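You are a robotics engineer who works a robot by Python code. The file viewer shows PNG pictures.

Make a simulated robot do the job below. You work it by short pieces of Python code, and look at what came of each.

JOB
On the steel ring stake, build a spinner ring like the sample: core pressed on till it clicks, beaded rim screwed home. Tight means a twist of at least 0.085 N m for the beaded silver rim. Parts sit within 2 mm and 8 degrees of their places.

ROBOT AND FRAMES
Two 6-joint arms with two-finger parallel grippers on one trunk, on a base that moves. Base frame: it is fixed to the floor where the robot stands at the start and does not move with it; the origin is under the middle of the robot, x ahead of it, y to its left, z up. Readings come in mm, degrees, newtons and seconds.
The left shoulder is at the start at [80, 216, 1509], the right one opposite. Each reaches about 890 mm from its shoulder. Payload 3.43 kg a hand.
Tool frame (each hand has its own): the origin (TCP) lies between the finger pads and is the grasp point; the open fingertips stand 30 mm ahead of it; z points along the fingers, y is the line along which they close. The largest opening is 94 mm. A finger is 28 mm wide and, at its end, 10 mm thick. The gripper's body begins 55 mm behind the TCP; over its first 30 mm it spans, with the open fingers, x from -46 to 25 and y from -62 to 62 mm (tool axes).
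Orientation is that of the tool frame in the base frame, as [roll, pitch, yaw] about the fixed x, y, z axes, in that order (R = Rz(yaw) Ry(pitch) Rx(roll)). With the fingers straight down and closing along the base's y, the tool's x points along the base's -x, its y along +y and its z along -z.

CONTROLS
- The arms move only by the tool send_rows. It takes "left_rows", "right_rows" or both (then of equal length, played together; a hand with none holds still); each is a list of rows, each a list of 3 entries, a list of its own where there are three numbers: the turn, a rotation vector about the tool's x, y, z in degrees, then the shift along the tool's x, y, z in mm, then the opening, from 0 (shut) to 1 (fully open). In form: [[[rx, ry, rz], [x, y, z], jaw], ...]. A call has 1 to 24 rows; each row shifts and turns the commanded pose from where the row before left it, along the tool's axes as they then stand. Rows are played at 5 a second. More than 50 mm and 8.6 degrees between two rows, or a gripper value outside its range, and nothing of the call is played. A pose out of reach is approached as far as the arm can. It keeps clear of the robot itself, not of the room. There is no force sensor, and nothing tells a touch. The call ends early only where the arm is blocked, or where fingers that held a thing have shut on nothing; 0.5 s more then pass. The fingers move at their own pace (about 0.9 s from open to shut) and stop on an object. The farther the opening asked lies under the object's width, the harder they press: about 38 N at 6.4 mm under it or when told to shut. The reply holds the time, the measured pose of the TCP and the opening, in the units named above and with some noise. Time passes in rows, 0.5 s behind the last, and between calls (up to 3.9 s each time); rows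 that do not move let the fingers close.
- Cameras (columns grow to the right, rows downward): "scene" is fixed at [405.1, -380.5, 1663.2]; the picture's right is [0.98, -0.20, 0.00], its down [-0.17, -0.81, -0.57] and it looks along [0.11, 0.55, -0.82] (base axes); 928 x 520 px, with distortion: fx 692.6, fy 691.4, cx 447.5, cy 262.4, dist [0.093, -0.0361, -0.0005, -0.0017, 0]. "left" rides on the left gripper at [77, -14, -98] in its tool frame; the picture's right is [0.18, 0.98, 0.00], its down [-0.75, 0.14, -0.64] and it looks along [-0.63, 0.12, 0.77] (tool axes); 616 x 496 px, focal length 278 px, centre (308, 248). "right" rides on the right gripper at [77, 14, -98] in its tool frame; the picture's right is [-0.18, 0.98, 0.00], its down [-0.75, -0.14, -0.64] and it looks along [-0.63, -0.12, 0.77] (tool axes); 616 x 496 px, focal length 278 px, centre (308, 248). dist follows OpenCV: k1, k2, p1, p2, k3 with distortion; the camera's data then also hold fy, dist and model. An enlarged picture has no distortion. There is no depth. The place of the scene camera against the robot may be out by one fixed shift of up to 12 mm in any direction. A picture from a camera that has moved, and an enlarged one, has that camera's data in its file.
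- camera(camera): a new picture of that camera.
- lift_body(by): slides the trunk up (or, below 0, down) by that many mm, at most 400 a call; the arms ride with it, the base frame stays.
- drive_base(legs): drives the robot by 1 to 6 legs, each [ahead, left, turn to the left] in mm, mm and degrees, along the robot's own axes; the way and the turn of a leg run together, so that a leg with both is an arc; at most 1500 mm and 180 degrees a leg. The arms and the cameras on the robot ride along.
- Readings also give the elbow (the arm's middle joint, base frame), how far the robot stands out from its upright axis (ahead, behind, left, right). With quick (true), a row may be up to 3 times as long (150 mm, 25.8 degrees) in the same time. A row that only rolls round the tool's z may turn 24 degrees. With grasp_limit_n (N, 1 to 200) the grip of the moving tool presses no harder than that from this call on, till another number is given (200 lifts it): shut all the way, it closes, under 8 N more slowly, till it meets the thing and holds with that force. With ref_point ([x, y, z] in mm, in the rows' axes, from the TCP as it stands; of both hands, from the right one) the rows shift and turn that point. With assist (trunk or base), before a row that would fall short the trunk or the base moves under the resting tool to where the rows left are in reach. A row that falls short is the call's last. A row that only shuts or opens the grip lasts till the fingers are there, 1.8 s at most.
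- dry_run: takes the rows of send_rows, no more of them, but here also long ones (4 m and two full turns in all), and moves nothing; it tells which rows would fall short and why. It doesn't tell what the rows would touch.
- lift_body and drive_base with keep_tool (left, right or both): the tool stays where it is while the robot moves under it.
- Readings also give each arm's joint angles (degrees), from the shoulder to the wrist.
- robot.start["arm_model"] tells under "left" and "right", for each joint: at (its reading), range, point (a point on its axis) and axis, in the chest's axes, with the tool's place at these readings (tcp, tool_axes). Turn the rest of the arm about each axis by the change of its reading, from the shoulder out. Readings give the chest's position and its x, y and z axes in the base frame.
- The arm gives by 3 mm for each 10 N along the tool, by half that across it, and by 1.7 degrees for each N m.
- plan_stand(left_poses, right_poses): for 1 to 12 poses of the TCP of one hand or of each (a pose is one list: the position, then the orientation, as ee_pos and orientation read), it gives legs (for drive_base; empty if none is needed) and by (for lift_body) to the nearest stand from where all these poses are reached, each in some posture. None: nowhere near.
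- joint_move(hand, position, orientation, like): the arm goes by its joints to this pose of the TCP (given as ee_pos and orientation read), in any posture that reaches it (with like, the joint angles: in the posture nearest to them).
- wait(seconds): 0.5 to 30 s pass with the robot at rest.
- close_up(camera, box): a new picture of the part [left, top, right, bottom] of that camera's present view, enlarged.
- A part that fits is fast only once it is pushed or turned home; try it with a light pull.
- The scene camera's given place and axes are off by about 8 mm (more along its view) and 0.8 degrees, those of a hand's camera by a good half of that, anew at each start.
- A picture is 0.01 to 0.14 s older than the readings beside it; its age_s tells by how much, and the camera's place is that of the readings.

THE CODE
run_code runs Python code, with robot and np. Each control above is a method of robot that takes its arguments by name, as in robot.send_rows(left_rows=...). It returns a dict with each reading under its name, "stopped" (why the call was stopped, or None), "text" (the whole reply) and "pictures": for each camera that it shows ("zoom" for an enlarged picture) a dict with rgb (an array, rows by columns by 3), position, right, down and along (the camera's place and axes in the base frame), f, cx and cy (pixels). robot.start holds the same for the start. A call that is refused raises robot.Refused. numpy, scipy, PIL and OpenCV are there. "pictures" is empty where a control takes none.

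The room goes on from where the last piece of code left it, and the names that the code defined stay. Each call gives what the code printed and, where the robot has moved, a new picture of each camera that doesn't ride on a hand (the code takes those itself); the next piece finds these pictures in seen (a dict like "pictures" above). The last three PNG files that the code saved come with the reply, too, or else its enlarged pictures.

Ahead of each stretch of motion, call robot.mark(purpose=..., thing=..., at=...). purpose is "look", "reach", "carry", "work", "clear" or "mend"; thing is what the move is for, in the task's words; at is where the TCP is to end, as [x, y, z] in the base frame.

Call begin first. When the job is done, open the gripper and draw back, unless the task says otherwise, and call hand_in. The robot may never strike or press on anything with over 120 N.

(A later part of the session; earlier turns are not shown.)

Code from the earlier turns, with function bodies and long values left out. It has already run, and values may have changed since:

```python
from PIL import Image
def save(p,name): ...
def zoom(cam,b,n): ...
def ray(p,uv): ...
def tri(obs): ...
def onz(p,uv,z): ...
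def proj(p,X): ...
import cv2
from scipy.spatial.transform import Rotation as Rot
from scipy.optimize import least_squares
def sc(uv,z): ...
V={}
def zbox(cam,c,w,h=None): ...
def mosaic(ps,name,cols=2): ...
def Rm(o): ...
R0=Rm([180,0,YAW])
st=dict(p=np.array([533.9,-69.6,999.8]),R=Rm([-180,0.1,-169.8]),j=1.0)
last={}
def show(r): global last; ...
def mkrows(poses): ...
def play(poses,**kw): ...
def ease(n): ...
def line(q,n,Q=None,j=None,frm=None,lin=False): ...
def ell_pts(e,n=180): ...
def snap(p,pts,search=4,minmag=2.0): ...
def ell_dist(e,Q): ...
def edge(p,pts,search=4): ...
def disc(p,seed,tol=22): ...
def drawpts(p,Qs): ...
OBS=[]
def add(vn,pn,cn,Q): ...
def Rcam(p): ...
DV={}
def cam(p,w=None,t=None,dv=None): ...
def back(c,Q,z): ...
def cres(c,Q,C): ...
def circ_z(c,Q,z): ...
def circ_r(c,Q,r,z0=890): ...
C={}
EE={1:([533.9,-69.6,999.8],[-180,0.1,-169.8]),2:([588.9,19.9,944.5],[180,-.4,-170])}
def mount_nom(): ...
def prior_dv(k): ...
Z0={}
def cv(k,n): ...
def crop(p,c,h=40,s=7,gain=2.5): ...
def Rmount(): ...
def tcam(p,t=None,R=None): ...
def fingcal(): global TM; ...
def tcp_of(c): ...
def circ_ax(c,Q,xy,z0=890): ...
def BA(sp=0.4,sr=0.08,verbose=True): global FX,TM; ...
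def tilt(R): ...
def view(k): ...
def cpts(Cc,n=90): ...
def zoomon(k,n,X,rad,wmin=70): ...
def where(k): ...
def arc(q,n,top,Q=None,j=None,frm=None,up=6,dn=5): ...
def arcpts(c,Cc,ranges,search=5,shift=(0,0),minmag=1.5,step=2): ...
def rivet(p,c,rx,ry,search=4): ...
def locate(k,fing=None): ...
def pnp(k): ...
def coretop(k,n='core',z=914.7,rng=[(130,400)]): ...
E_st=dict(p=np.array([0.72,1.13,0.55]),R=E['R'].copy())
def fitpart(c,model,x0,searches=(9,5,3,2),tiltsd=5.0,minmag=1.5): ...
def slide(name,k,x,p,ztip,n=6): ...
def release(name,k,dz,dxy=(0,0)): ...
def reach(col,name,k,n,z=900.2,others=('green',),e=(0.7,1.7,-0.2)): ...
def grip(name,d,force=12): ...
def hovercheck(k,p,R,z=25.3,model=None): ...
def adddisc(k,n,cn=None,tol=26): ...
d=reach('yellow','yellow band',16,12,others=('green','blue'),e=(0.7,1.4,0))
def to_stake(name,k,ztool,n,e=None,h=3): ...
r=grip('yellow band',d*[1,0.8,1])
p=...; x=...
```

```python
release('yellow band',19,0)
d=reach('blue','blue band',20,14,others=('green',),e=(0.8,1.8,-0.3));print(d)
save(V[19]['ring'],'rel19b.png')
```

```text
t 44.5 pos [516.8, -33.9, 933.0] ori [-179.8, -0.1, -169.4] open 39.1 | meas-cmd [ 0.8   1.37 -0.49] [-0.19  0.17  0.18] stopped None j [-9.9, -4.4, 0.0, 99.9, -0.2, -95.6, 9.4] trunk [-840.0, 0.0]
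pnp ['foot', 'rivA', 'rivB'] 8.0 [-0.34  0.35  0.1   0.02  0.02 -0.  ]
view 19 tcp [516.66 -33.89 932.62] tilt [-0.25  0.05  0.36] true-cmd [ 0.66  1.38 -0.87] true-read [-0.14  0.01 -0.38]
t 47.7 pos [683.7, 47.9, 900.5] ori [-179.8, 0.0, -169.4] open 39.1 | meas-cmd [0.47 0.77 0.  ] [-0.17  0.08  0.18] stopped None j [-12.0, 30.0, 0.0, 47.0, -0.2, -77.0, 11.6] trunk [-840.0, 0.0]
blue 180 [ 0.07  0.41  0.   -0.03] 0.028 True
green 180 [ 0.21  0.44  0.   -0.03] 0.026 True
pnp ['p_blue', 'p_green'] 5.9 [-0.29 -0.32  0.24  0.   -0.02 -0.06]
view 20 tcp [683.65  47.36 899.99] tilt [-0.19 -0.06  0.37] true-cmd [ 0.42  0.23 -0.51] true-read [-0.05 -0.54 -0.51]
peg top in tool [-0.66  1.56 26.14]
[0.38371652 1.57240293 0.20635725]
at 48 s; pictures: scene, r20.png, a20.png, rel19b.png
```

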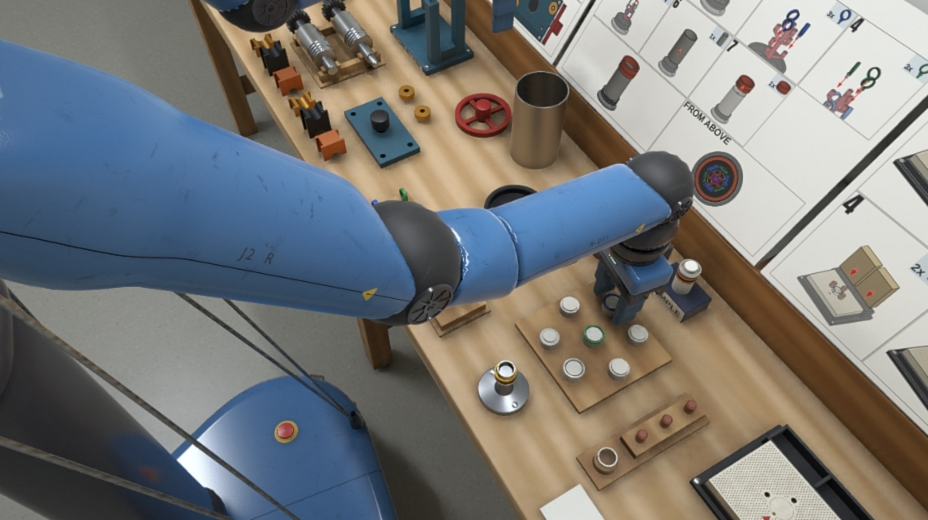

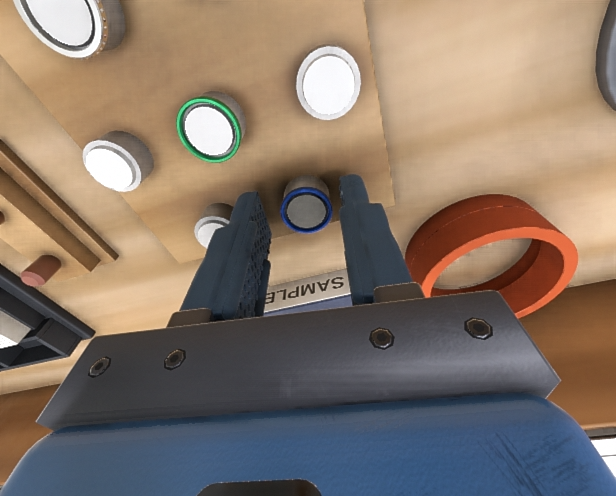

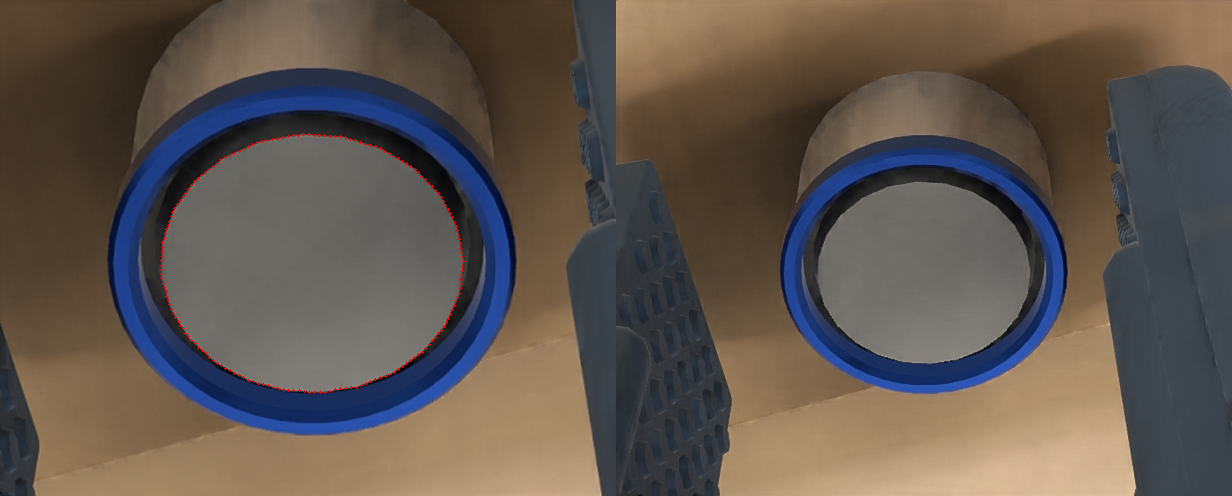

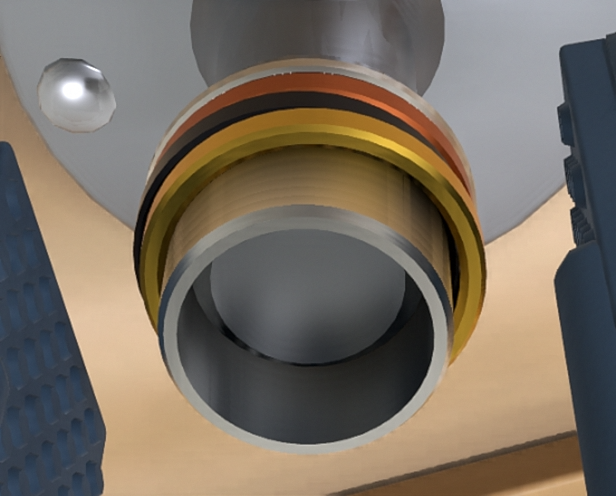

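```python
V[20]['rimside']=zbox('right',(70,40),130)
r=grip('blue band',d*[0.5,0.9,1])
E_st['p']=np.array([0.9,1.0,-0.3])
if 24.5<r['right_opening']<26.8:
    p,R,im=to_stake('blue band',21,25.3,14);x=hovercheck(21,p,R)
```

```text
t 49.0 pos [683.9, 48.4, 900.2] ori [-179.8, -0.1, -169.4] open 25.6 | meas-cmd [ 0.47 -0.15 -0.51] [-0.19  0.17  0.18] stopped None j [-12.2, 30.3, 0.0, 46.6, -0.2, -76.9, 11.8] trunk [-840.0, 0.0]
t 52.3 pos [516.3, -34.9, 946.8] ori [-179.8, -0.1, -169.4] open 25.4 | meas-cmd [0.21 0.77 0.48] [-0.19  0.17  0.18] stopped None j [-9.7, -4.4, 0.0, 102.3, -0.2, -98.1, 9.3] trunk [-840.0, 0.0]
pnp ['foot', 'rivA', 'rivB'] 7.5 [-0.29 -0.   -0.08 -0.01  0.02  0.01]
view 21 tcp [516.51 -34.64 946.46] tilt [-0.22  0.03  0.38] true-cmd [0.42 1.03 0.13] true-read [ 0.21  0.26 -0.34]
part [516.59 -34.87 920.35   0.01  -0.15] 0.25422970633269937 tool [-0.07 -0.14 26.11] off [-0.4  -0.19  5.93]
at 52 s; pictures: scene, r21.png, h21.png
```

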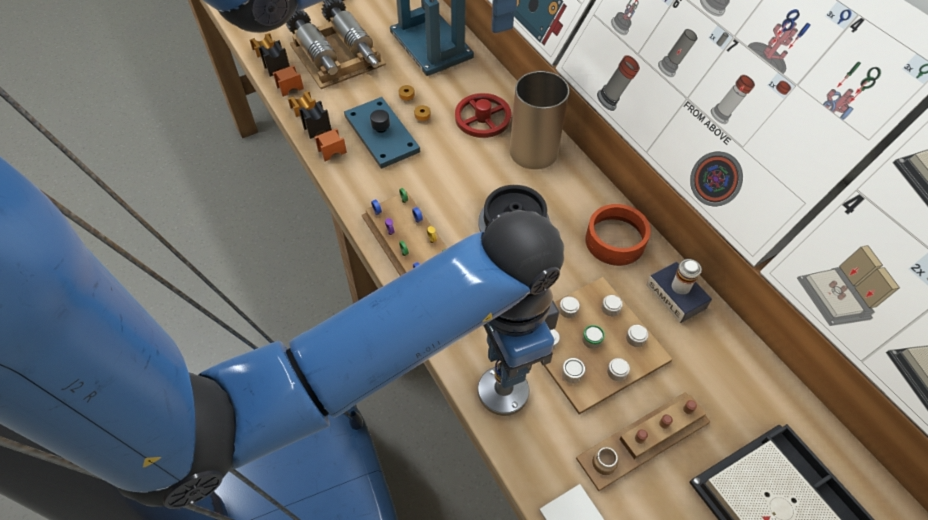

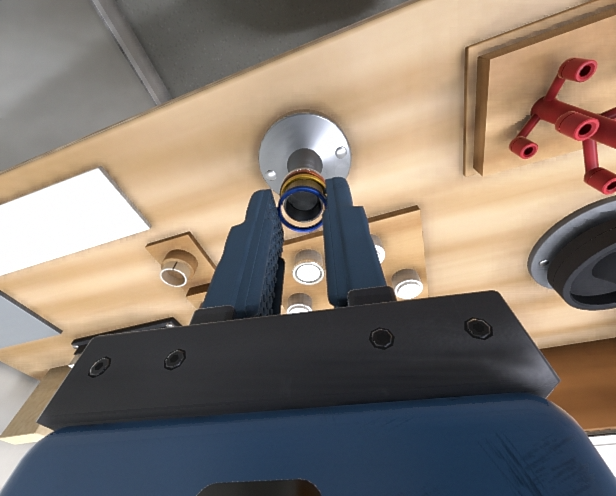

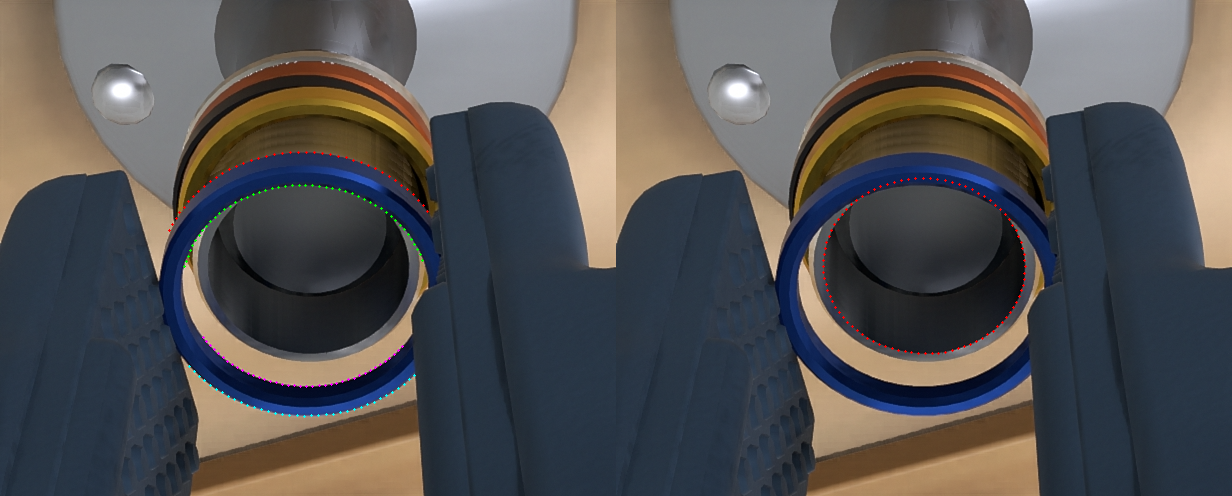

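```python
slide('blue band',22,x[:3]+[0.1,0.15,0],p,906.4,5)
```

```text
t 53.4 pos [516.0, -34.0, 937.3] ori [-179.8, -0.1, -169.4] open 25.4 | meas-cmd [-0.39  1.63  1.03] [-0.19  0.17  0.18] stopped None j [-9.8, -4.2, 0.0, 100.6, -0.2, -96.4, 9.3] trunk [-840.0, 0.0]
pnp ['foot', 'rivA', 'rivB'] 7.4 [ 0.34  0.03  0.34 -0.01 -0.02  0.01]
view 22 tcp [517.09 -34.16 937.49] tilt [-0.21 -0.02  0.41] true-cmd [0.7  1.47 1.22] true-read [ 1.09 -0.16  0.19]
band [516.98 -34.38 911.79  -0.1   -0.08] 0.20027922708855378 tool [ 0.14 -0.1  25.7 ]
at 53 s; pictures: scene, r22.png, s22.png
```

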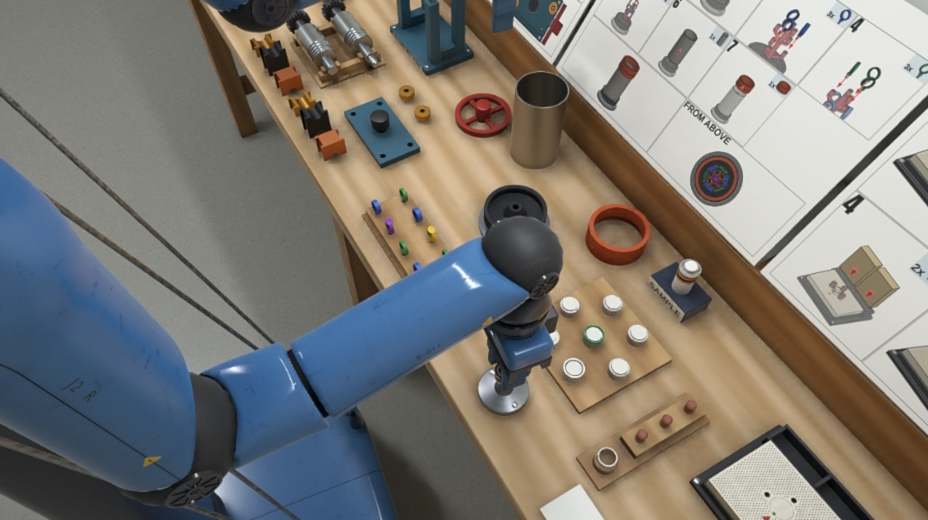

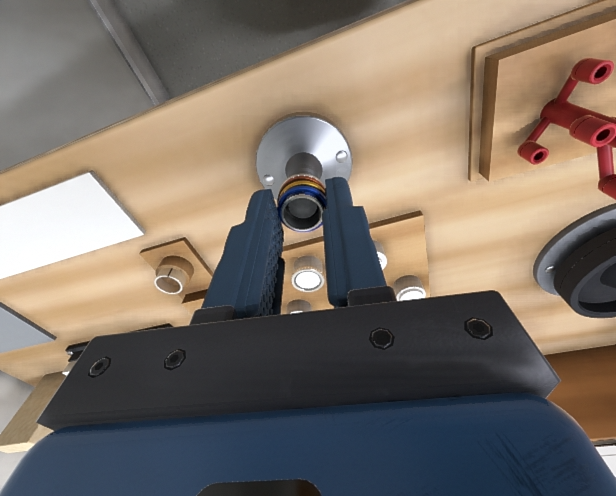

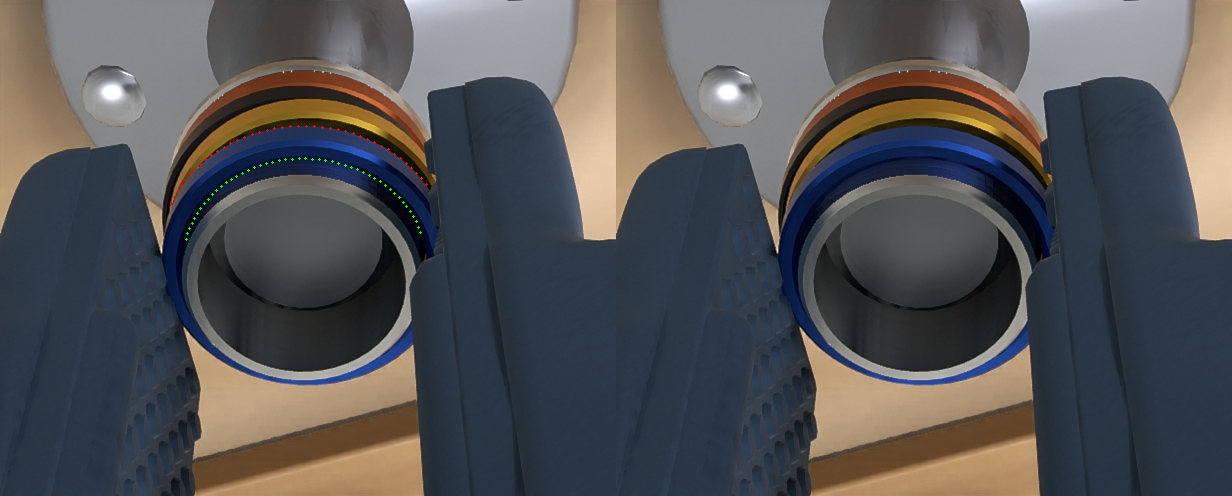

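```python
release('blue band',23,0)
def big(p,n,s=2): Image.fromarray(cv2.resize(p['rgb'],None,fx=s,fy=s,interpolation=cv2.INTER_CUBIC)).save(n)
mosaic([V[23]['ring'],V[12]['rim'],V[16]['rim'],V[20]['rimside']],'m23.png')
V['S']['samp3']=zoom('scene',[672,255,705,285],'samp3')
```

```text
t 54.2 pos [517.0, -34.1, 936.4] ori [-179.8, -0.1, -169.4] open 39.4 | meas-cmd [0.61 1.53 0.13] [-0.19  0.17  0.18] stopped None j [-9.8, -4.2, 0.0, 100.4, -0.2, -96.2, 9.3] trunk [-840.0, 0.0]
pnp ['foot', 'rivA', 'rivB'] 8.8 [-0.32  0.22 -0.43  0.01  0.03  0.  ]
view 23 tcp [517.64 -34.01 936.07] tilt [-0.18  0.02  0.39] true-cmd [ 1.25  1.62 -0.2 ] true-read [ 0.64  0.09 -0.33]
samp3 {'f': 10956.1, 'cx': -3314.0, 'cy': 138.8} (518, 928, 3)
at 54 s; pictures: scene, rel23.png, m23.png, samp3.png
```

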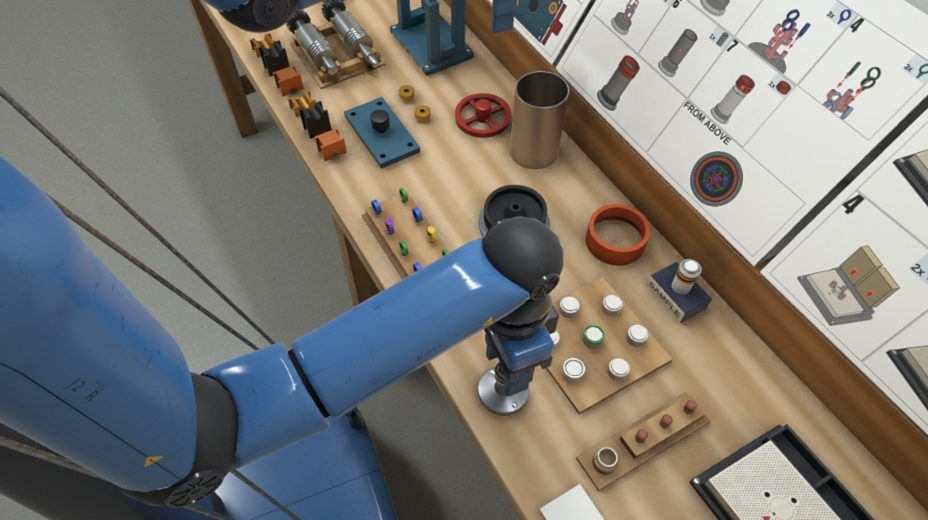

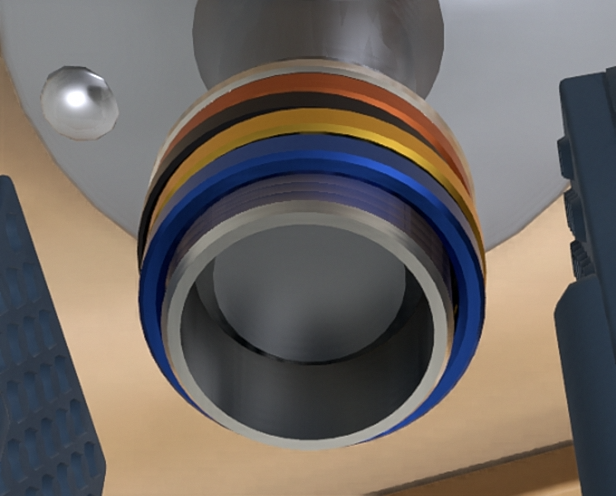

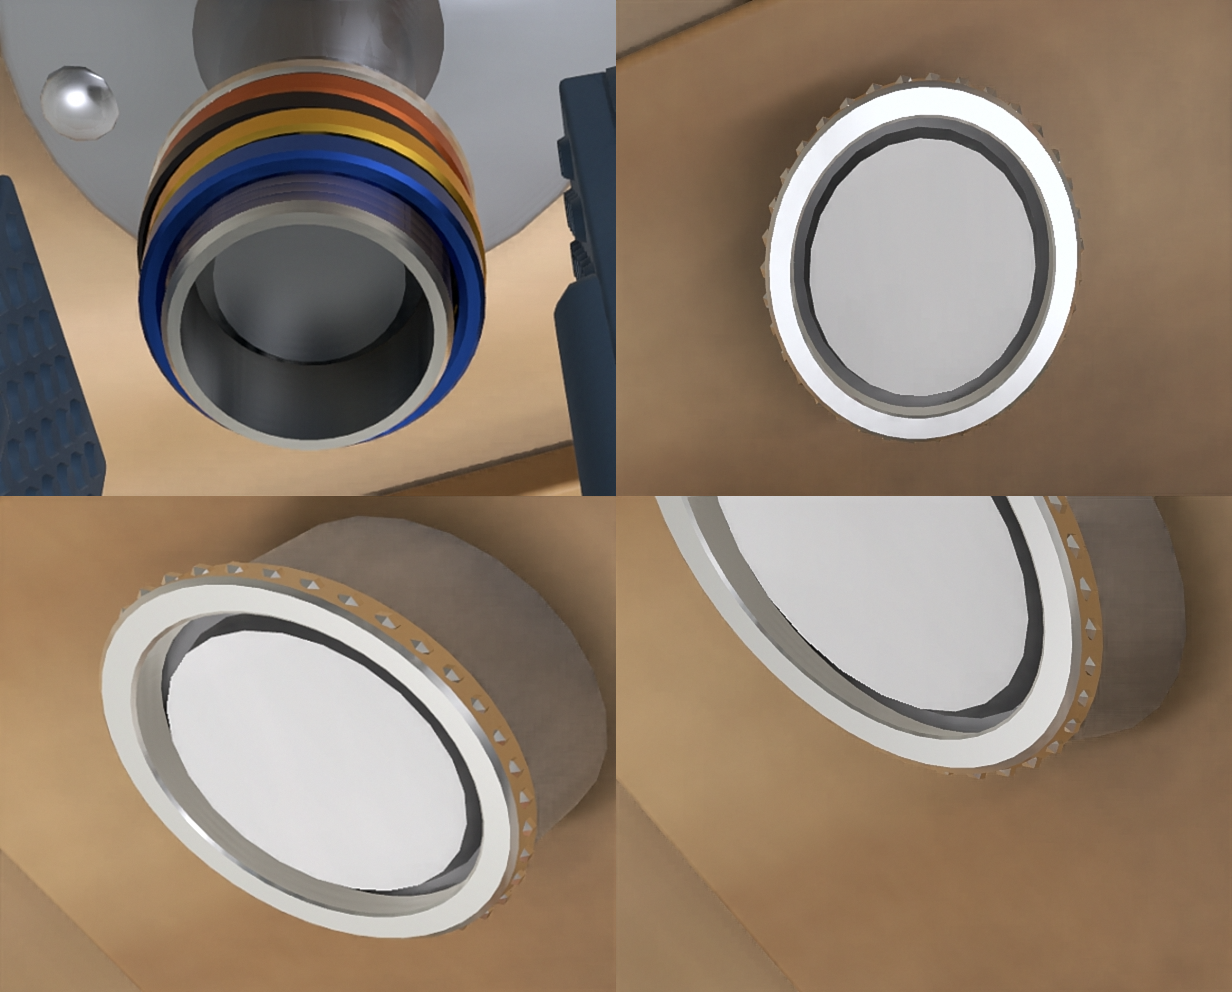

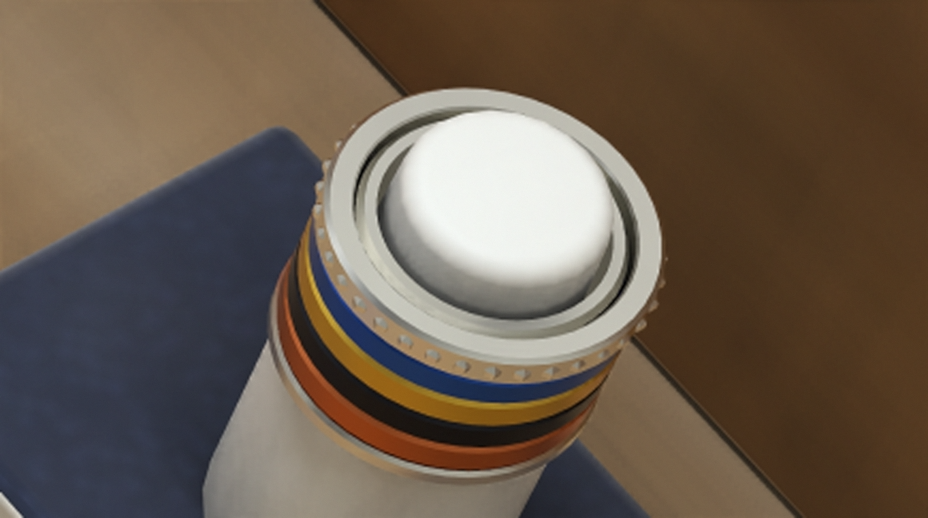

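```python
add(12,'rim','rim_out',edge(V[12]['rim'],[(312,87),(461,255),(302,438),(153,268),(200,140),(420,135),(410,385),(195,388)]))
add(16,'rim','rim_out',edge(V[16]['rim'],[(220,89),(102,190),(511,335),(400,441),(400,155),(200,355)]))
add(12,'rim','rim_in',edge(V[12]['rim'],[(312,114),(440,257),(302,418),(177,268),(215,160),(403,155)]))
add(16,'rim','rim_in',edge(V[16]['rim'],[(225,115),(131,200),(485,330),(385,421),(380,168),(215,345)]))
Z0.update(rim_out=875.5,rim_in=875.5)
def fitc(n):
    os_=[o for o in OBS if o[2]==n]
    s=least_squares(lambda a:np.concatenate([cres(cam(o[1],dv=DV[o[0]]),o[3],a) for o in os_]),[*C['p_rim'][:2],875.5,12],loss='cauchy',f_scale=.1);C[n]=s.x;print(n,s.x.round(2),np.abs(s.fun).mean().round(3))
fitc('rim_out');fitc('rim_in')
c=cv(16,'rim');print('rim outer low',circ_ax(c,[(240,66),(420,131),(520,250),(537,325),(330,83)],C['rim_out'],872))
c=cv('S','samp3')
Qo=edge(c,[(470,90),(328,195),(520,358),(662,250),(590,130),(390,305)],4)
so,_=circ_r(c,Qo,C['rim_out'][3],925);print('sample rim top',so.round(2),_)
print('sample core top inner',circ_ax(c,[(377,215),(505,320),(614,250),(410,280),(585,300),(390,175)],so,so[2]))
print('sample core top outer',circ_ax(c,[(364,210),(505,329),(627,250),(402,287),(595,306),(385,160)],so,so[2]))
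for nm,pt,rr in [('rim low',(505,383),13.3),('blue low',(497,401),13.26),('yellow low',(490,424),13.26),('black low',(483,445),13.26),('orange low',(476,468),13.26),('flange low',(472,481),13.28)]:
    s=least_squares(lambda a:cres(c,[pt],[so[0],so[1],a[0],rr]),[so[2]-5]);print(nm,(s.x-so[2]).round(2))
c=cv(23,'ring');Q=coretop(23,'ring',914.4,[(0,360)])
for nm,pt,rr in [('blue bore top',(310,173),11.13),('blue low',(311,134),13.26),('yellow low',(313,109),13.26),('black low',(313,92),13.26),('orange low',(314,73),13.26),('flange low',(315,58),13.28)]:
    s=least_squares(lambda a:cres(c,[pt],[*C['stake'][:2],a[0],rr]),[905]);print(nm,s.x.round(2))
print(last['text'])
```

```text
rim_out [605.81 -32.23 875.1   13.1 ] 0.027
rim_in [605.81 -32.24 875.13  11.34] 0.026
rim outer low (array([871.81,  13.47]), array([ 0.01,  0.02,  0.02,  0.02, -0.06]))
sample rim top [777.84  53.2  919.83  13.1 ] 0.016678332343302793
sample core top inner (array([919.37,   9.26]), array([ 0.02, -0.08,  0.22,  0.09,  0.08, -0.32]))
sample core top outer (array([919.4 ,  10.24]), array([ 0.06, -0.16,  0.25,  0.16, -0.  , -0.31]))
rim low [-3.39]
blue low [-6.1]
yellow low [-9.5]
black low [-12.64]
orange low [-16.11]
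flange low [-18.06]
core top y,z [-34.66 914.44] 0.013 181
blue bore top [910.23]
blue low [908.41]
yellow low [904.43]
black low [901.62]
orange low [898.37]
flange low [895.76]
time: 54.2
left_ee_pos: [597.4, 439.7, 1087.7]
left_orientation: [-180.0, 0.1, -169.9]
left_opening: 93.9
left_joint angles: [9.0, 25.3, 0.0, 89.0, 0.0, -114.3, -9.0]
left_elbow: [310.9, 340.1, 1197.2]
right_ee_pos: [517.0, -34.1, 936.4]
right_orientation: [-179.8, -0.1, -169.4]
right_opening: 39.4
right_joint angles: [-9.8, -4.2, 0.0, 100.4, -0.2, -96.2, 9.3]
right_elbow: [217.8, -142.6, 1140.7]
right joints allow a turn about the tool's z of: [160.0, -180.0]
trunk travel left (down, up): [-840.0, 0.0]
robot x, y, heading: [89.8, 49.4, 10.1]
stands out: [613.0, 391.0, 369.0, 369.0]
chest position: [90.3, 52.8, 1508.4]
chest axes: [[0.9844, 0.176, -0.0004], [-0.176, 0.9844, 0.0], [0.0004, 0.0001, 1.0]]
at 54 s; pictures: none, as the robot has not moved
```

```python
OBS[:]=[o for o in OBS if o[2] not in('rim_out','rim_in')]
def Rz(a): return Rot.from_rotvec([0,0,np.radians(a)]).as_matrix()
def trap(n,r=2):
    w=np.ones(n);w[:r]=np.arange(1,r+1)/(r+1);w[-r:]=w[:r][::-1];return np.cumsum(w)/w.sum()
def withturn(poses,ang): 
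    return [(q,st['R']@Rz(ang*s),j) for (q,_,j),s in zip(poses,trap(len(poses)))]
des=np.r_[C['p_rim'][:2],902.2]
ps=withturn(arc(des-[0.7,1.2,0],12,951,up=10,dn=10),-84)
print(np.abs([r_[0][2] for r_ in mkrows(ps)]).max())
print(robot.dry_run(right_rows=mkrows(ps))['text'])
robot.mark(purpose='reach',thing='beaded silver rim',at=des.round(1).tolist())
r=play(ps);print([l for l in r['text'].split('\n') if 'allow' in l])
k=24;view(k);ims=[adddisc(k,m) for m in ('rim','green')];p,R=pnp(k)
print('rim top in tool',(R.T@(C['rim_out'][:3]-p)).round(2));d=des-p;print(d)
zoomon(k,'ring',C['p_rim'][:3],26);mosaic([ims[0],V[k]['ring']],f'a{k}.png');big(V[k]['rim'],'rim24.png')
```

```text
8.400000000000015
every row is in reach
t 57.0 pos [604.6, -32.6, 902.2] ori [180.0, -0.3, -85.4] open 39.4 | meas-cmd [-0.51  0.84  0.  ] [-0.28  0.09  0.18] stopped None j [-5.9, 9.8, 0.0, 77.7, -0.3, -87.6, -78.6] trunk [-840.0, 0.0]
["right joints allow a turn about the tool's z of: [250.0, -90.0]"]
rim 180 [-0.71  1.76  0.    0.  ] 0.027 True
green 8 [ 6.39 -3.05  0.   18.61] 5.278 False
pnp ['p_rim'] 8.5 [ 0.65 -1.61 -0.06 -0.04 -0.02 -0.02]
view 24 tcp [605.56 -33.37 902.19] tilt [-0.31  0.14 84.38] true-cmd [ 0.44  0.07 -0.01] true-read [ 0.96 -0.77 -0.01]
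rim top in tool [-1.25 -0.31 27.08]
[0.25586924 1.12814891 0.00996847]
at 57 s; pictures: scene, r24.png, a24.png, rim24.png
```

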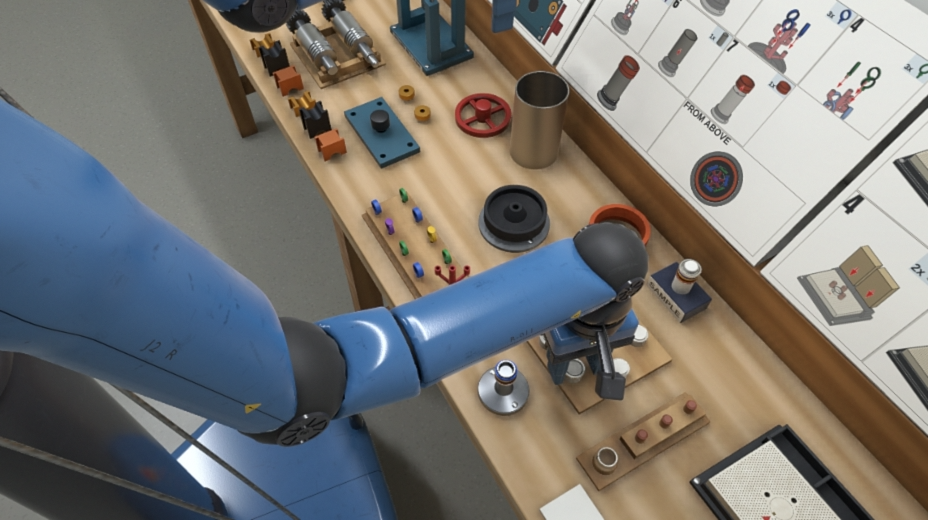

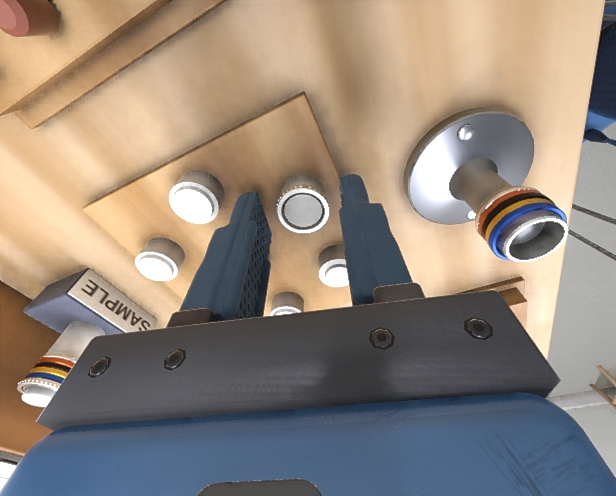

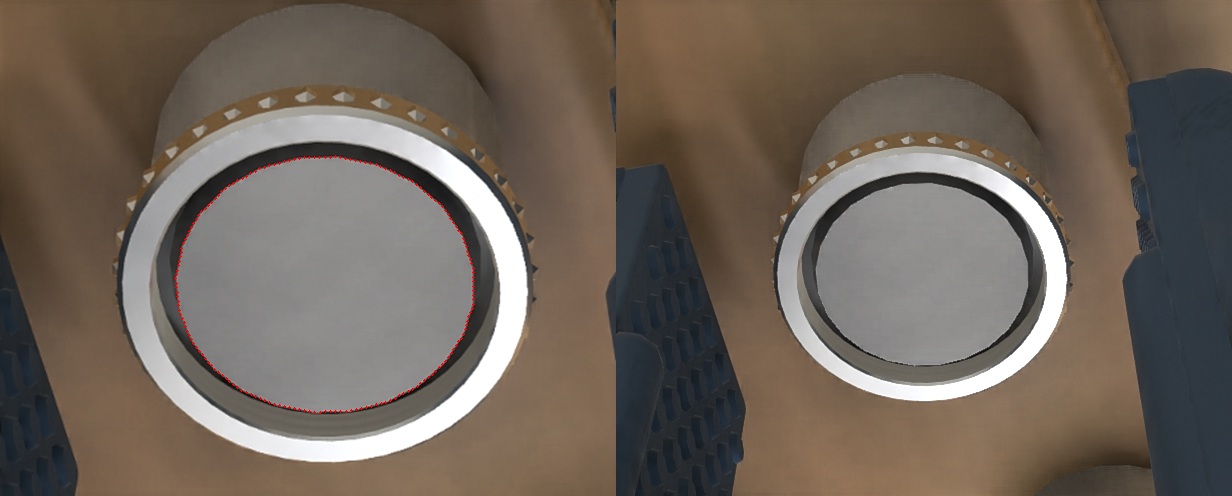

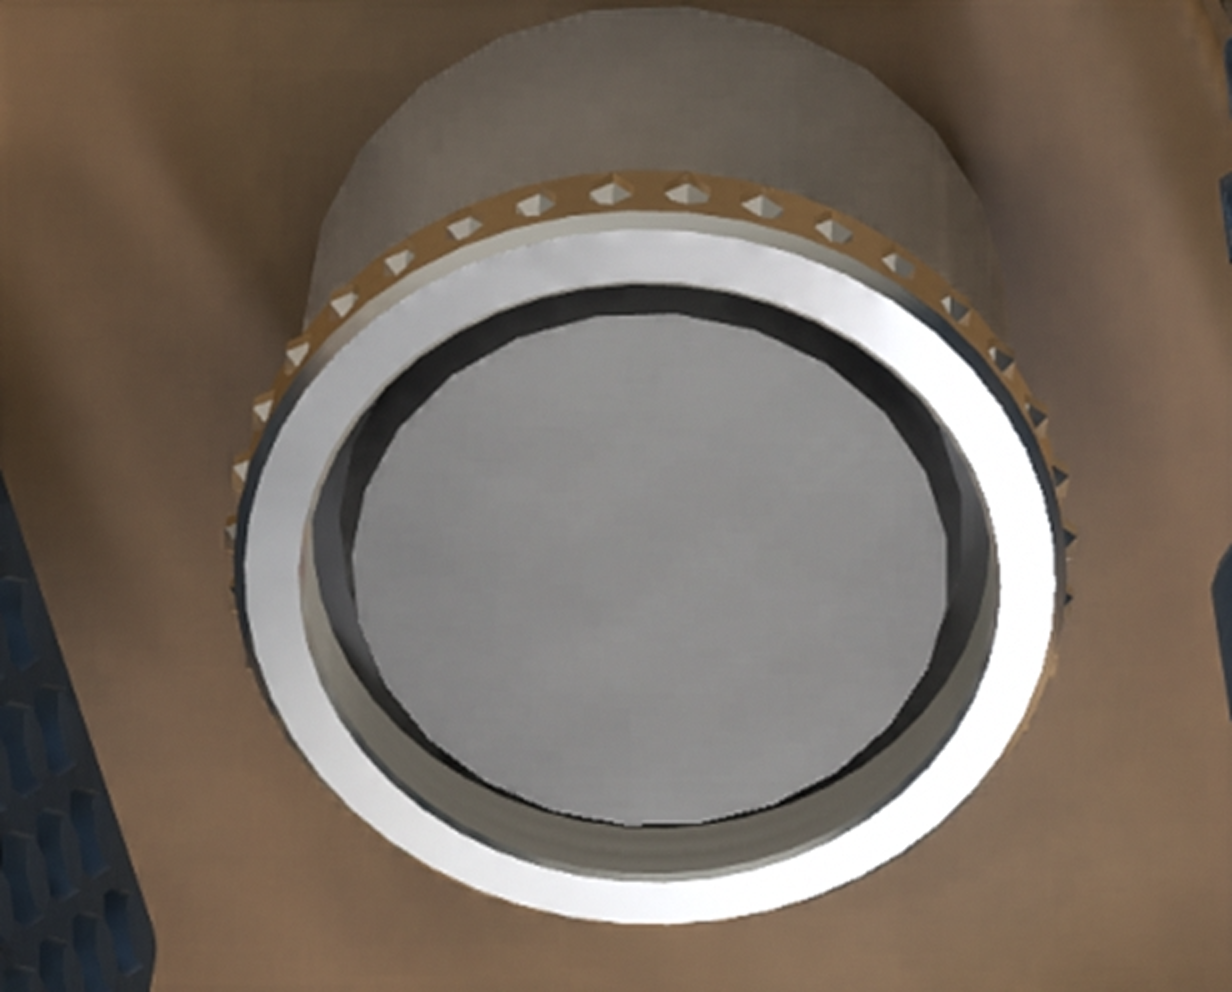

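```python
V[24]['samp']=zbox('right',(50,370),100);V[24]['stack']=zbox('right',(520,220),125)
c=cv(24,'rim')
print('bore top',circ_ax(c,np.array([(645,283),(313,555),(650,873),(992,560),(400,365),(900,368)])/2,C['rim_out'],875))
print('outer upper',circ_ax(c,np.array([(650,210),(236,560),(1064,560),(330,335),(975,330)])/2,C['rim_out'],875))
def rimmodel(k):
    c=cv(k,'full');p,R=tcp_of(c);v=c['position']-p;a=np.degrees(np.arctan2(v[1],v[0]))-178
    return [(r_,dz,x+a,y+a) for r_,dz,x,y in [(13.1,0,125,250),(11.34,0,-100,55),(13.1,0,-60,50),(11.03,-0.35,110,255)]]
x,e,im=fitpart(cv(24,'ring'),rimmodel(24),[*C['rim_out'][:3],0,0],(2,1.5));print(x.round(2),e)
r=grip('beaded silver rim',d+[0,0,-0.2],12)
k=25;view(k);adddisc(k,'rim');adddisc(k,'black',tol=8);p,R=pnp(k);zoomon(k,'ring',C['p_rim'][:3],26)
x,e,im1=fitpart(cv(k,'ring'),rimmodel(k),[*C['rim_out'][:3],0,0],(4,3,2,1.5));print(x.round(2),e,'tool',(R.T@(x[:3]-p)).round(2))
mosaic([V[24]['samp'],V[24]['stack'],im,im1],'m25.png')
```

```text
bore top (array([874.44,  11.19]), array([-0.1 , -0.22,  0.08, -0.05,  0.11,  0.17]))
outer upper (array([874.03,  13.51]), array([-0.15, -0.03, -0.04, -0.08,  0.3 ]))
[605.76 -32.51 875.31  -0.04  -0.12] 0.23543396082258167
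t 58.1 pos [605.4, -30.9, 900.5] ori [-179.9, 0.0, -85.6] open 26.2 | meas-cmd [ 0.03  1.41 -1.51] [ 0.03  0.01 -0.02] stopped None j [-5.8, 9.8, 0.0, 77.7, 0.0, -87.3, -78.3] trunk [-840.0, 0.0]
rim 180 [-0.62  1.72  0.   -0.06] 0.027 True
black 25 [-0.28  9.11  0.   -5.31] 0.215 False
pnp ['p_rim'] 12.4 [ 0.51 -2.    0.59 -0.03 -0.02 -0.02]
view 25 tcp [605.59 -32.2  901.53] tilt [-0.14 -0.09 84.16] true-cmd [ 0.21  0.11 -0.48] true-read [ 0.19 -1.3   1.03]
[605.79 -32.49 875.33  -0.15  -0.05] 0.2488064721298846 tool [ 0.29 -0.12 26.2 ]
at 58 s; pictures: scene, r25.png, m25.png
```

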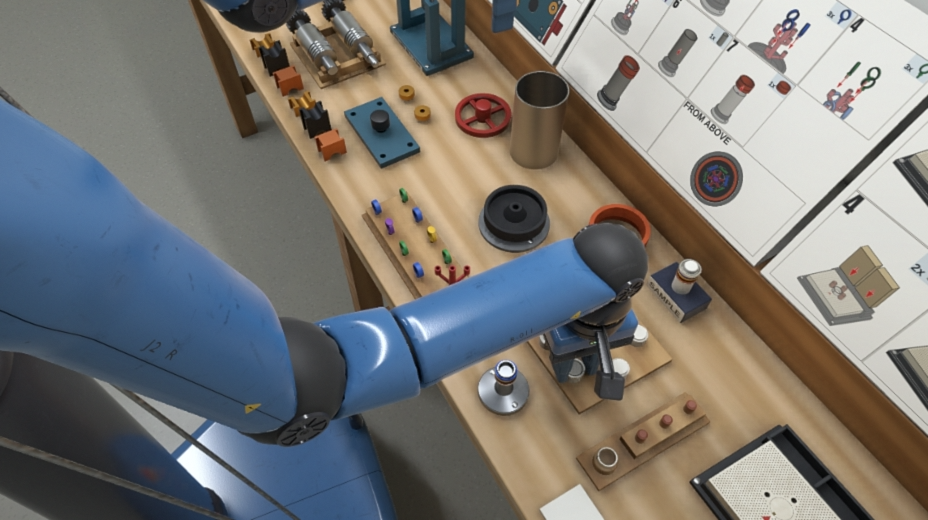

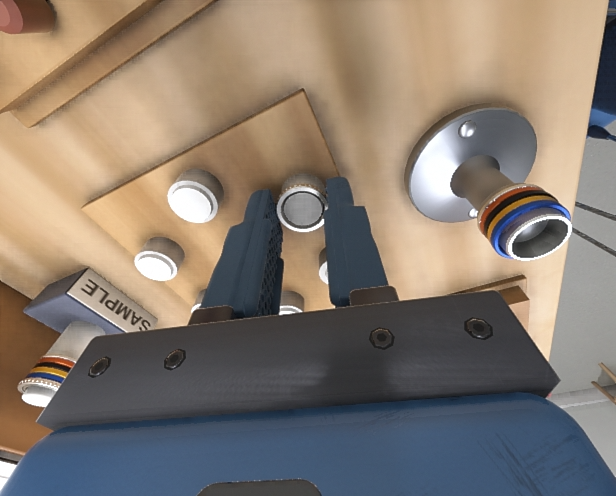

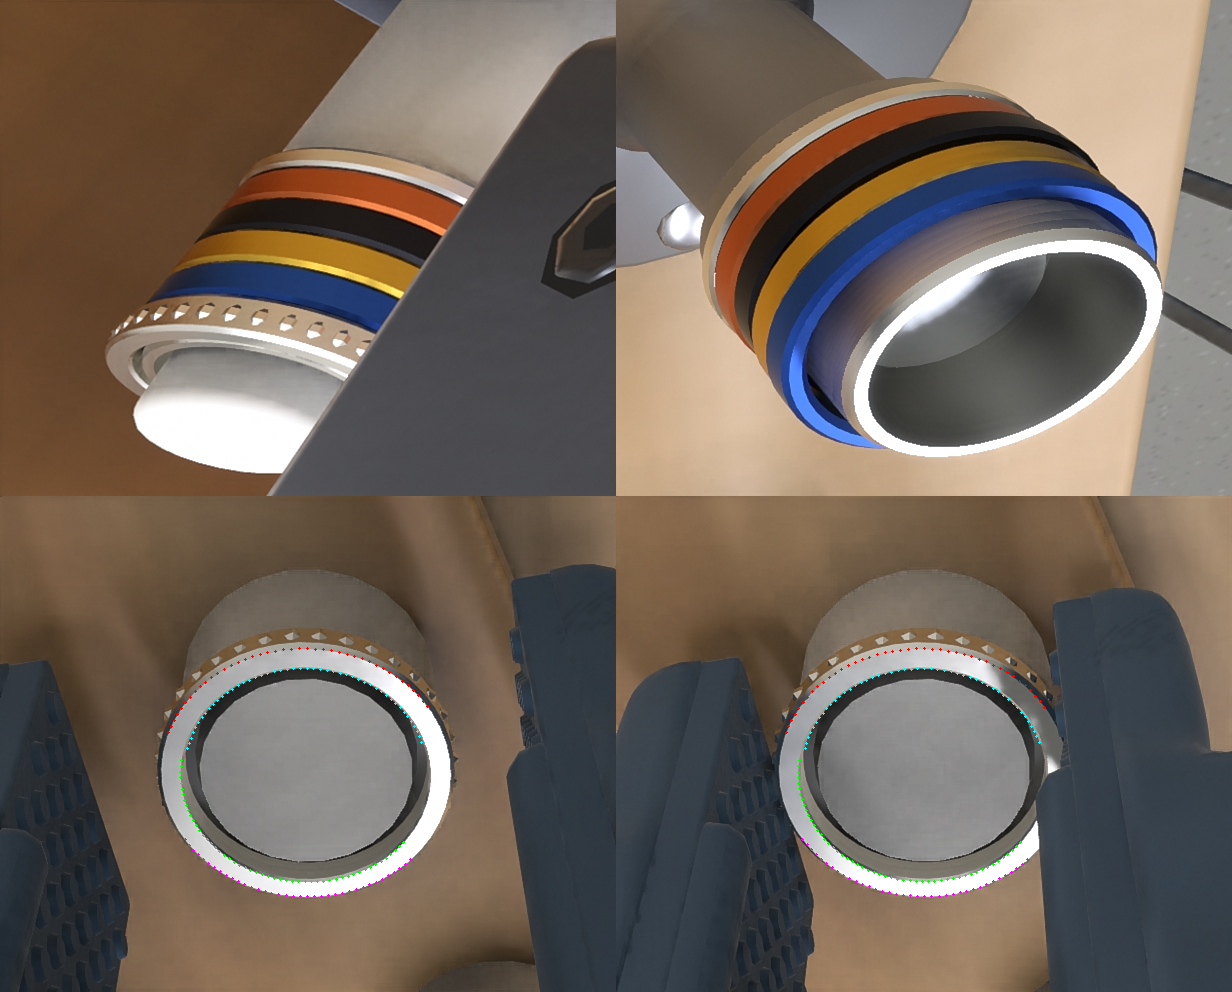

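```python
def camang(k):
    c=cv(k,'full');p,R=tcp_of(c);v=c['position']-p;return np.degrees(np.arctan2(v[1],v[0]))-178
def locate(k):
    a=C['stake'];zoomon(k,'base',[a[0],a[1],860],36);A=camang(k)
    for sr in (16,7):
        c=cv(k,'base');Q=arcpts(c,C['foot'],[(100+A,260+A)],sr,minmag=3)
        s=least_squares(lambda d:cres(c,Q,C['foot']+[d[0],d[1],0,0]),[0,0]);DV[k]=DV[k]-np.r_[s.x,0,0,0,0]
    c=cv(k,'base');add(k,'base','foot',arcpts(c,C['foot'],[(85+A,275+A)],4,minmag=2))
    for n in('rivA','rivB'):
        try:
            Q=edge(c,proj(c,cpts(C[n],12)),3)[::2]
            if len(Q)>65 and np.abs(cres(c,Q,C[n])).mean()<0.3: add(k,'base',n,Q)
        except Exception as e: print(n,'no')
    return drawpts(c,[o[3] for o in OBS if o[1] is V[k]['base']])
des=np.r_[C['stake'][:2],C['coreS'][2]+30+3.5]
ps=withturn(arc(des-[0.5,0.6,-0.2],13,des[2]+8,up=8),-91)
robot.mark(purpose='carry',thing='beaded silver rim',at=des.round(1).tolist())
r=play(ps);print([l for l in r['text'].split('\n') if 'allow' in l])
k=26;view(k);im=locate(k);p,R=pnp(k);zoomon(k,'ring',C['coreS'][:3]+[0,0,1],26)
x,e,im1=fitpart(cv(k,'ring'),rimmodel(k),[*(p+R@[0.29,-0.12,26.2]),0,0],(4,3,2,1.5));print(x.round(2),e,'tool',(R.T@(x[:3]-p)).round(2),'off',(x[:3]-C['coreS'][:3]).round(2))
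mosaic([im,im1,drawpts(V[k]['ring'],[proj(cv(k,'ring'),cpts(C['coreS']))]),V[k]['ring']],'m26.png')
```

```text
t 61.2 pos [517.1, -34.7, 945.9] ori [179.8, 0.2, 5.4] open 25.9 | meas-cmd [ 0.61  0.57 -2.22] [-0.2   0.29 -0.02] stopped None j [-9.7, -4.2, 0.0, 102.3, -0.1, -98.2, -165.6] trunk [-840.0, 0.0]
["right joints allow a turn about the tool's z of: [330.0, 0.0]"]
pnp ['foot', 'rivA', 'rivB'] 28.8 [ 2.36 -0.35  0.52  0.01 -0.07  0.09]
view 26 tcp [517.7  -34.88 946.88] tilt [  0.12   0.23 175.3 ] true-cmd [ 1.2   0.4  -1.25] true-read [ 0.6  -0.18  0.98]
[518.06 -34.8  920.9    0.16  -0.18] 0.37614981989565605 tool [ 0.41 -0.1  25.97] off [ 1.07 -0.13  6.48]
at 61 s; pictures: scene, r26.png, m26.png
```

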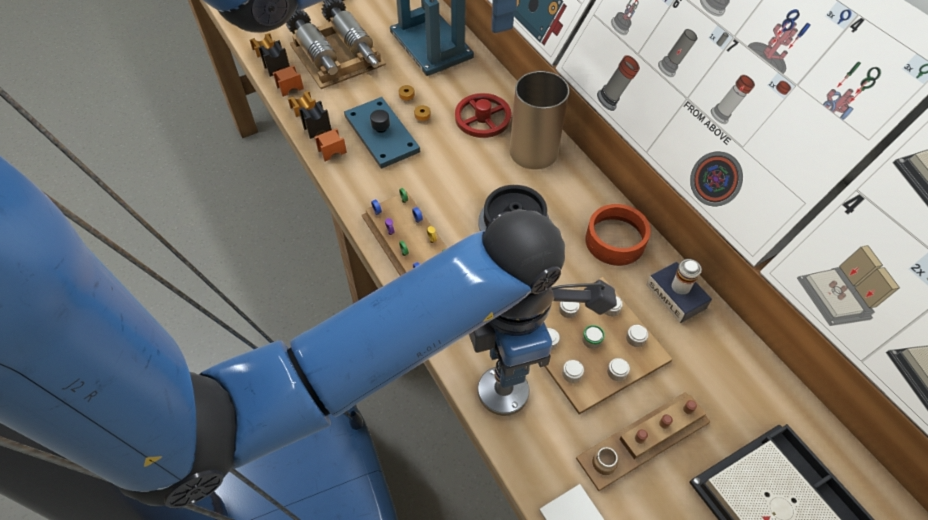

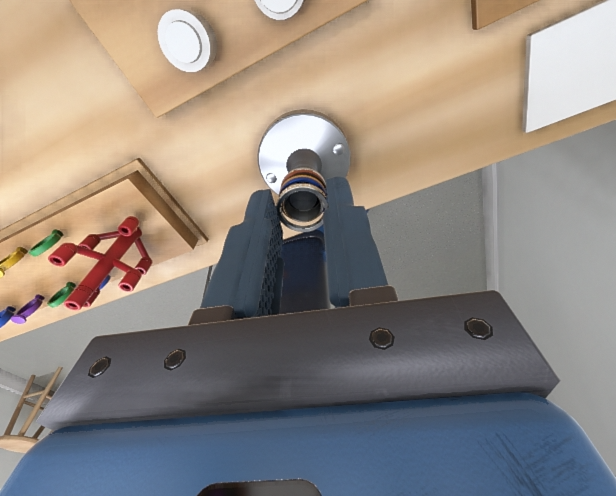

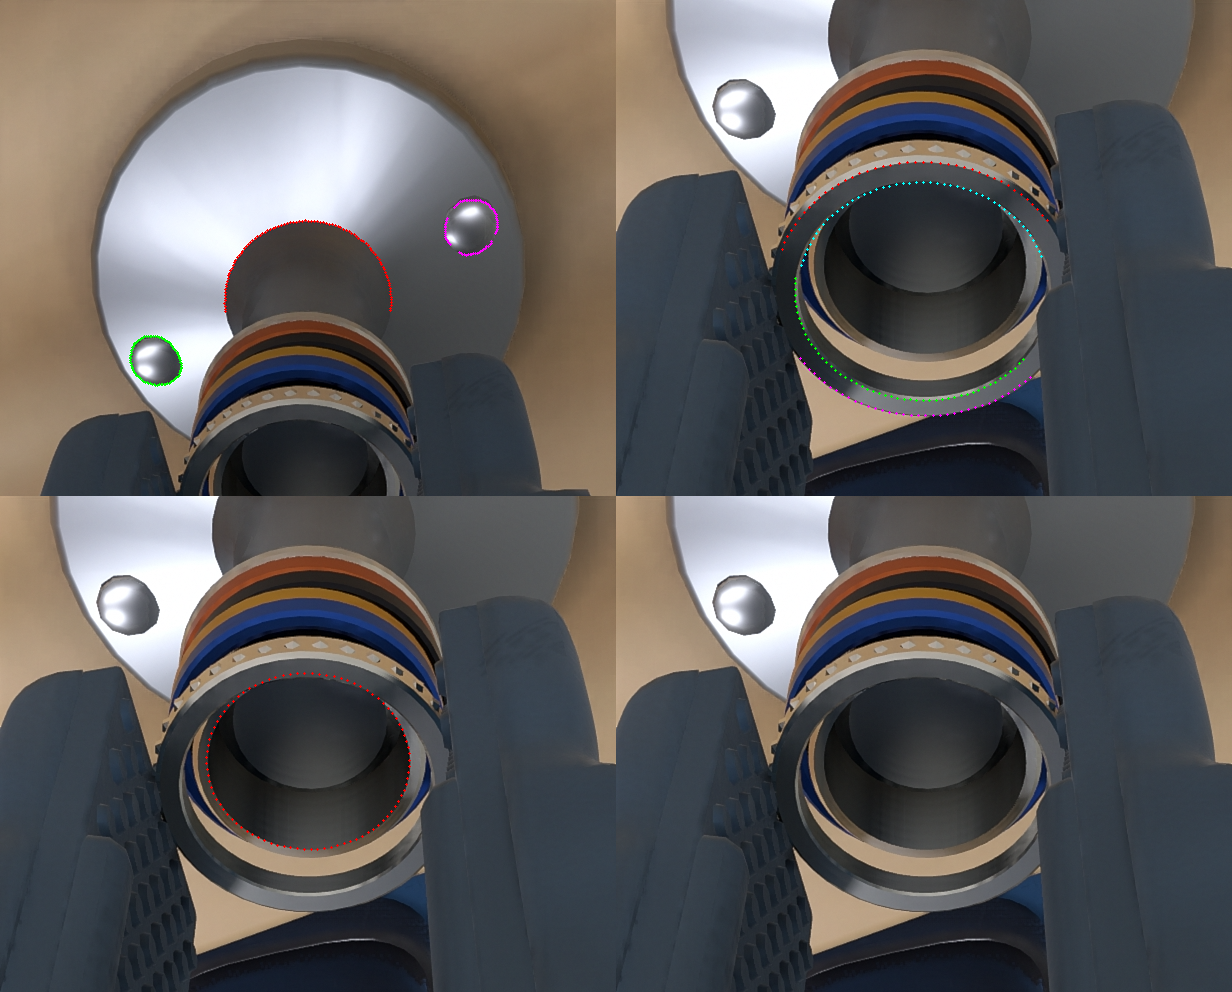

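```python
EEall=dict(EE)
for kk in (24,25,26): EE.pop(kk)
MN=mount_nom();EE.update(EEall)
def mount_nom(): return MN
print(MN[0],MN[2],TM)
for kk in (24,25,26): print(kk,Rm(EE[kk][1]).T@(V[kk]['full']['position']-EE[kk][0]),Rot.from_matrix(Rm(EE[kk][1])@MN[1]@Rcam(V[kk]['full']).T).as_rotvec(degrees=True).round(2))
bt=np.array([1.7,0.4,0]);bw=R0@bt
def prior_dv(k):
    if k not in EE: return np.zeros(6)
    tm,Rmn,_=MN;p=V[k]['full'];Re=Rm(EE[k][1])
    return 0.5*np.r_[EE[k][0]+Re@tm-p['position']-bw+Re@bt,Rot.from_matrix(Re@Rmn@Rcam(p).T).as_rotvec(degrees=True)*1.5]
k=26;A=camang(k)
add(k,'ring','coreS',arcpts(cv(k,'ring'),C['coreS'],[(A-120,A+120)],3))
p,R=pnp(k)
x,e,im1=fitpart(cv(k,'ring'),rimmodel(k),[*(p+R@[0.29,-0.12,26.2]),0,0],(2,1.5));print(x.round(2),e,'tool',(R.T@(x[:3]-p)).round(2),'off',(x[:3]-C['coreS'][:3]).round(2))
RT=np.array([0.03,-0.12,26.42]);print('by grasp',(p+R@RT-C['coreS'][:3]).round(2))
```

```text
[ 78.20051705  14.84055691 -97.72742065] [0.73600727 0.60208445 0.97161927] [ 73.4197471   16.33399043 -94.32184221]
24 [ 77.19751037  14.49670122 -97.79713721] [-0.1   0.11  0.01]
25 [ 77.21000685  15.69796217 -98.72754847] [0.04 0.06 0.06]
26 [ 75.18532621  14.21456307 -98.814032  ] [-0.13  0.05 -0.02]
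pnp ['foot', 'rivA', 'rivB', 'coreS'] 19.0 [ 0.91  0.06  0.59 -0.03  0.02  0.09]
view 26 tcp [517.91 -34.74 947.03] tilt [  0.27   0.34 175.29] true-cmd [ 1.42  0.54 -1.1 ] true-read [ 0.81 -0.04  1.13]
[518.21 -34.72 921.04   0.07  -0.06] 0.33664435437147766 tool [ 0.4  -0.08 25.98] off [ 1.22 -0.04  6.62]
by grasp [ 0.85 -0.04  6.18]
at 61 s; pictures: none, as the robot has not moved
```

```python
robot.mark(purpose='carry',thing='beaded silver rim',at=[517,-34.7,942.5])
p0=st['p'].copy()
r=play([(p0+[-1.0,0,-dz],st['R'],0.0) for dz in (0.7,2.2,3.8,4.9,5.3)])
def rimcheck(k,RT_=None):
    view(k);im=locate(k);pnp_=pnp
    import io,contextlib
    with contextlib.redirect_stdout(io.StringIO()): pnp(k)
    V[k]['ring']=robot.close_up(camera='right',box=[256,165,350,241])['pictures']['zoom'];A=camang(k)
    add(k,'ring','coreS',arcpts(cv(k,'ring'),C['coreS'],[(A-130,A+130)],4))
    p,R=pnp(k)
    x,e,im1=fitpart(cv(k,'ring'),rimmodel(k),[*(p+R@[0.29,-0.12,26.2] if RT_ is None else RT_),0,0],(4,2,1.5))
    print('rim',x.round(2),round(e,2),'tool',(R.T@(x[:3]-p)).round(2),'off',(x[:3]-C['coreS'][:3]).round(2),'by grasp',(p+R@RT-C['coreS'][:3]).round(2),'yaw lag',Rot.from_matrix(R@st['R'].T).as_rotvec(degrees=True).round(2))
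    mosaic([im,im1],f'l{k}.png');big(V[k]['ring'],f'b{k}.png');return p,R,x
p,R,x=rimcheck(27)
```

```text
t 62.2 pos [517.1, -34.8, 943.4] ori [179.9, 0.2, 5.3] open 25.9 | meas-cmd [1.61 0.47 0.58] [-0.1   0.3  -0.12] stopped None j [-9.6, -4.4, 0.0, 101.8, -0.1, -97.5, -165.5] trunk [-840.0, 0.0]
pnp ['foot', 'rivA', 'rivB', 'coreS'] 18.3 [-0.25 -0.25  0.07 -0.07  0.06  0.1 ]
view 27 tcp [516.99 -34.75 943.39] tilt [  0.33   0.29 175.22] true-cmd [1.5  0.53 0.57] true-read [-0.11  0.05 -0.01]
rim [517.19 -34.72 917.09   0.12  -0.04] 0.46 tool [ 0.3  -0.08 26.3 ] off [ 0.2  -0.05  2.67] by grasp [-0.08 -0.03  2.55] yaw lag [-0.16  0.34  0.01]
at 62 s; pictures: scene, r27.png, l27.png, b27.png
```

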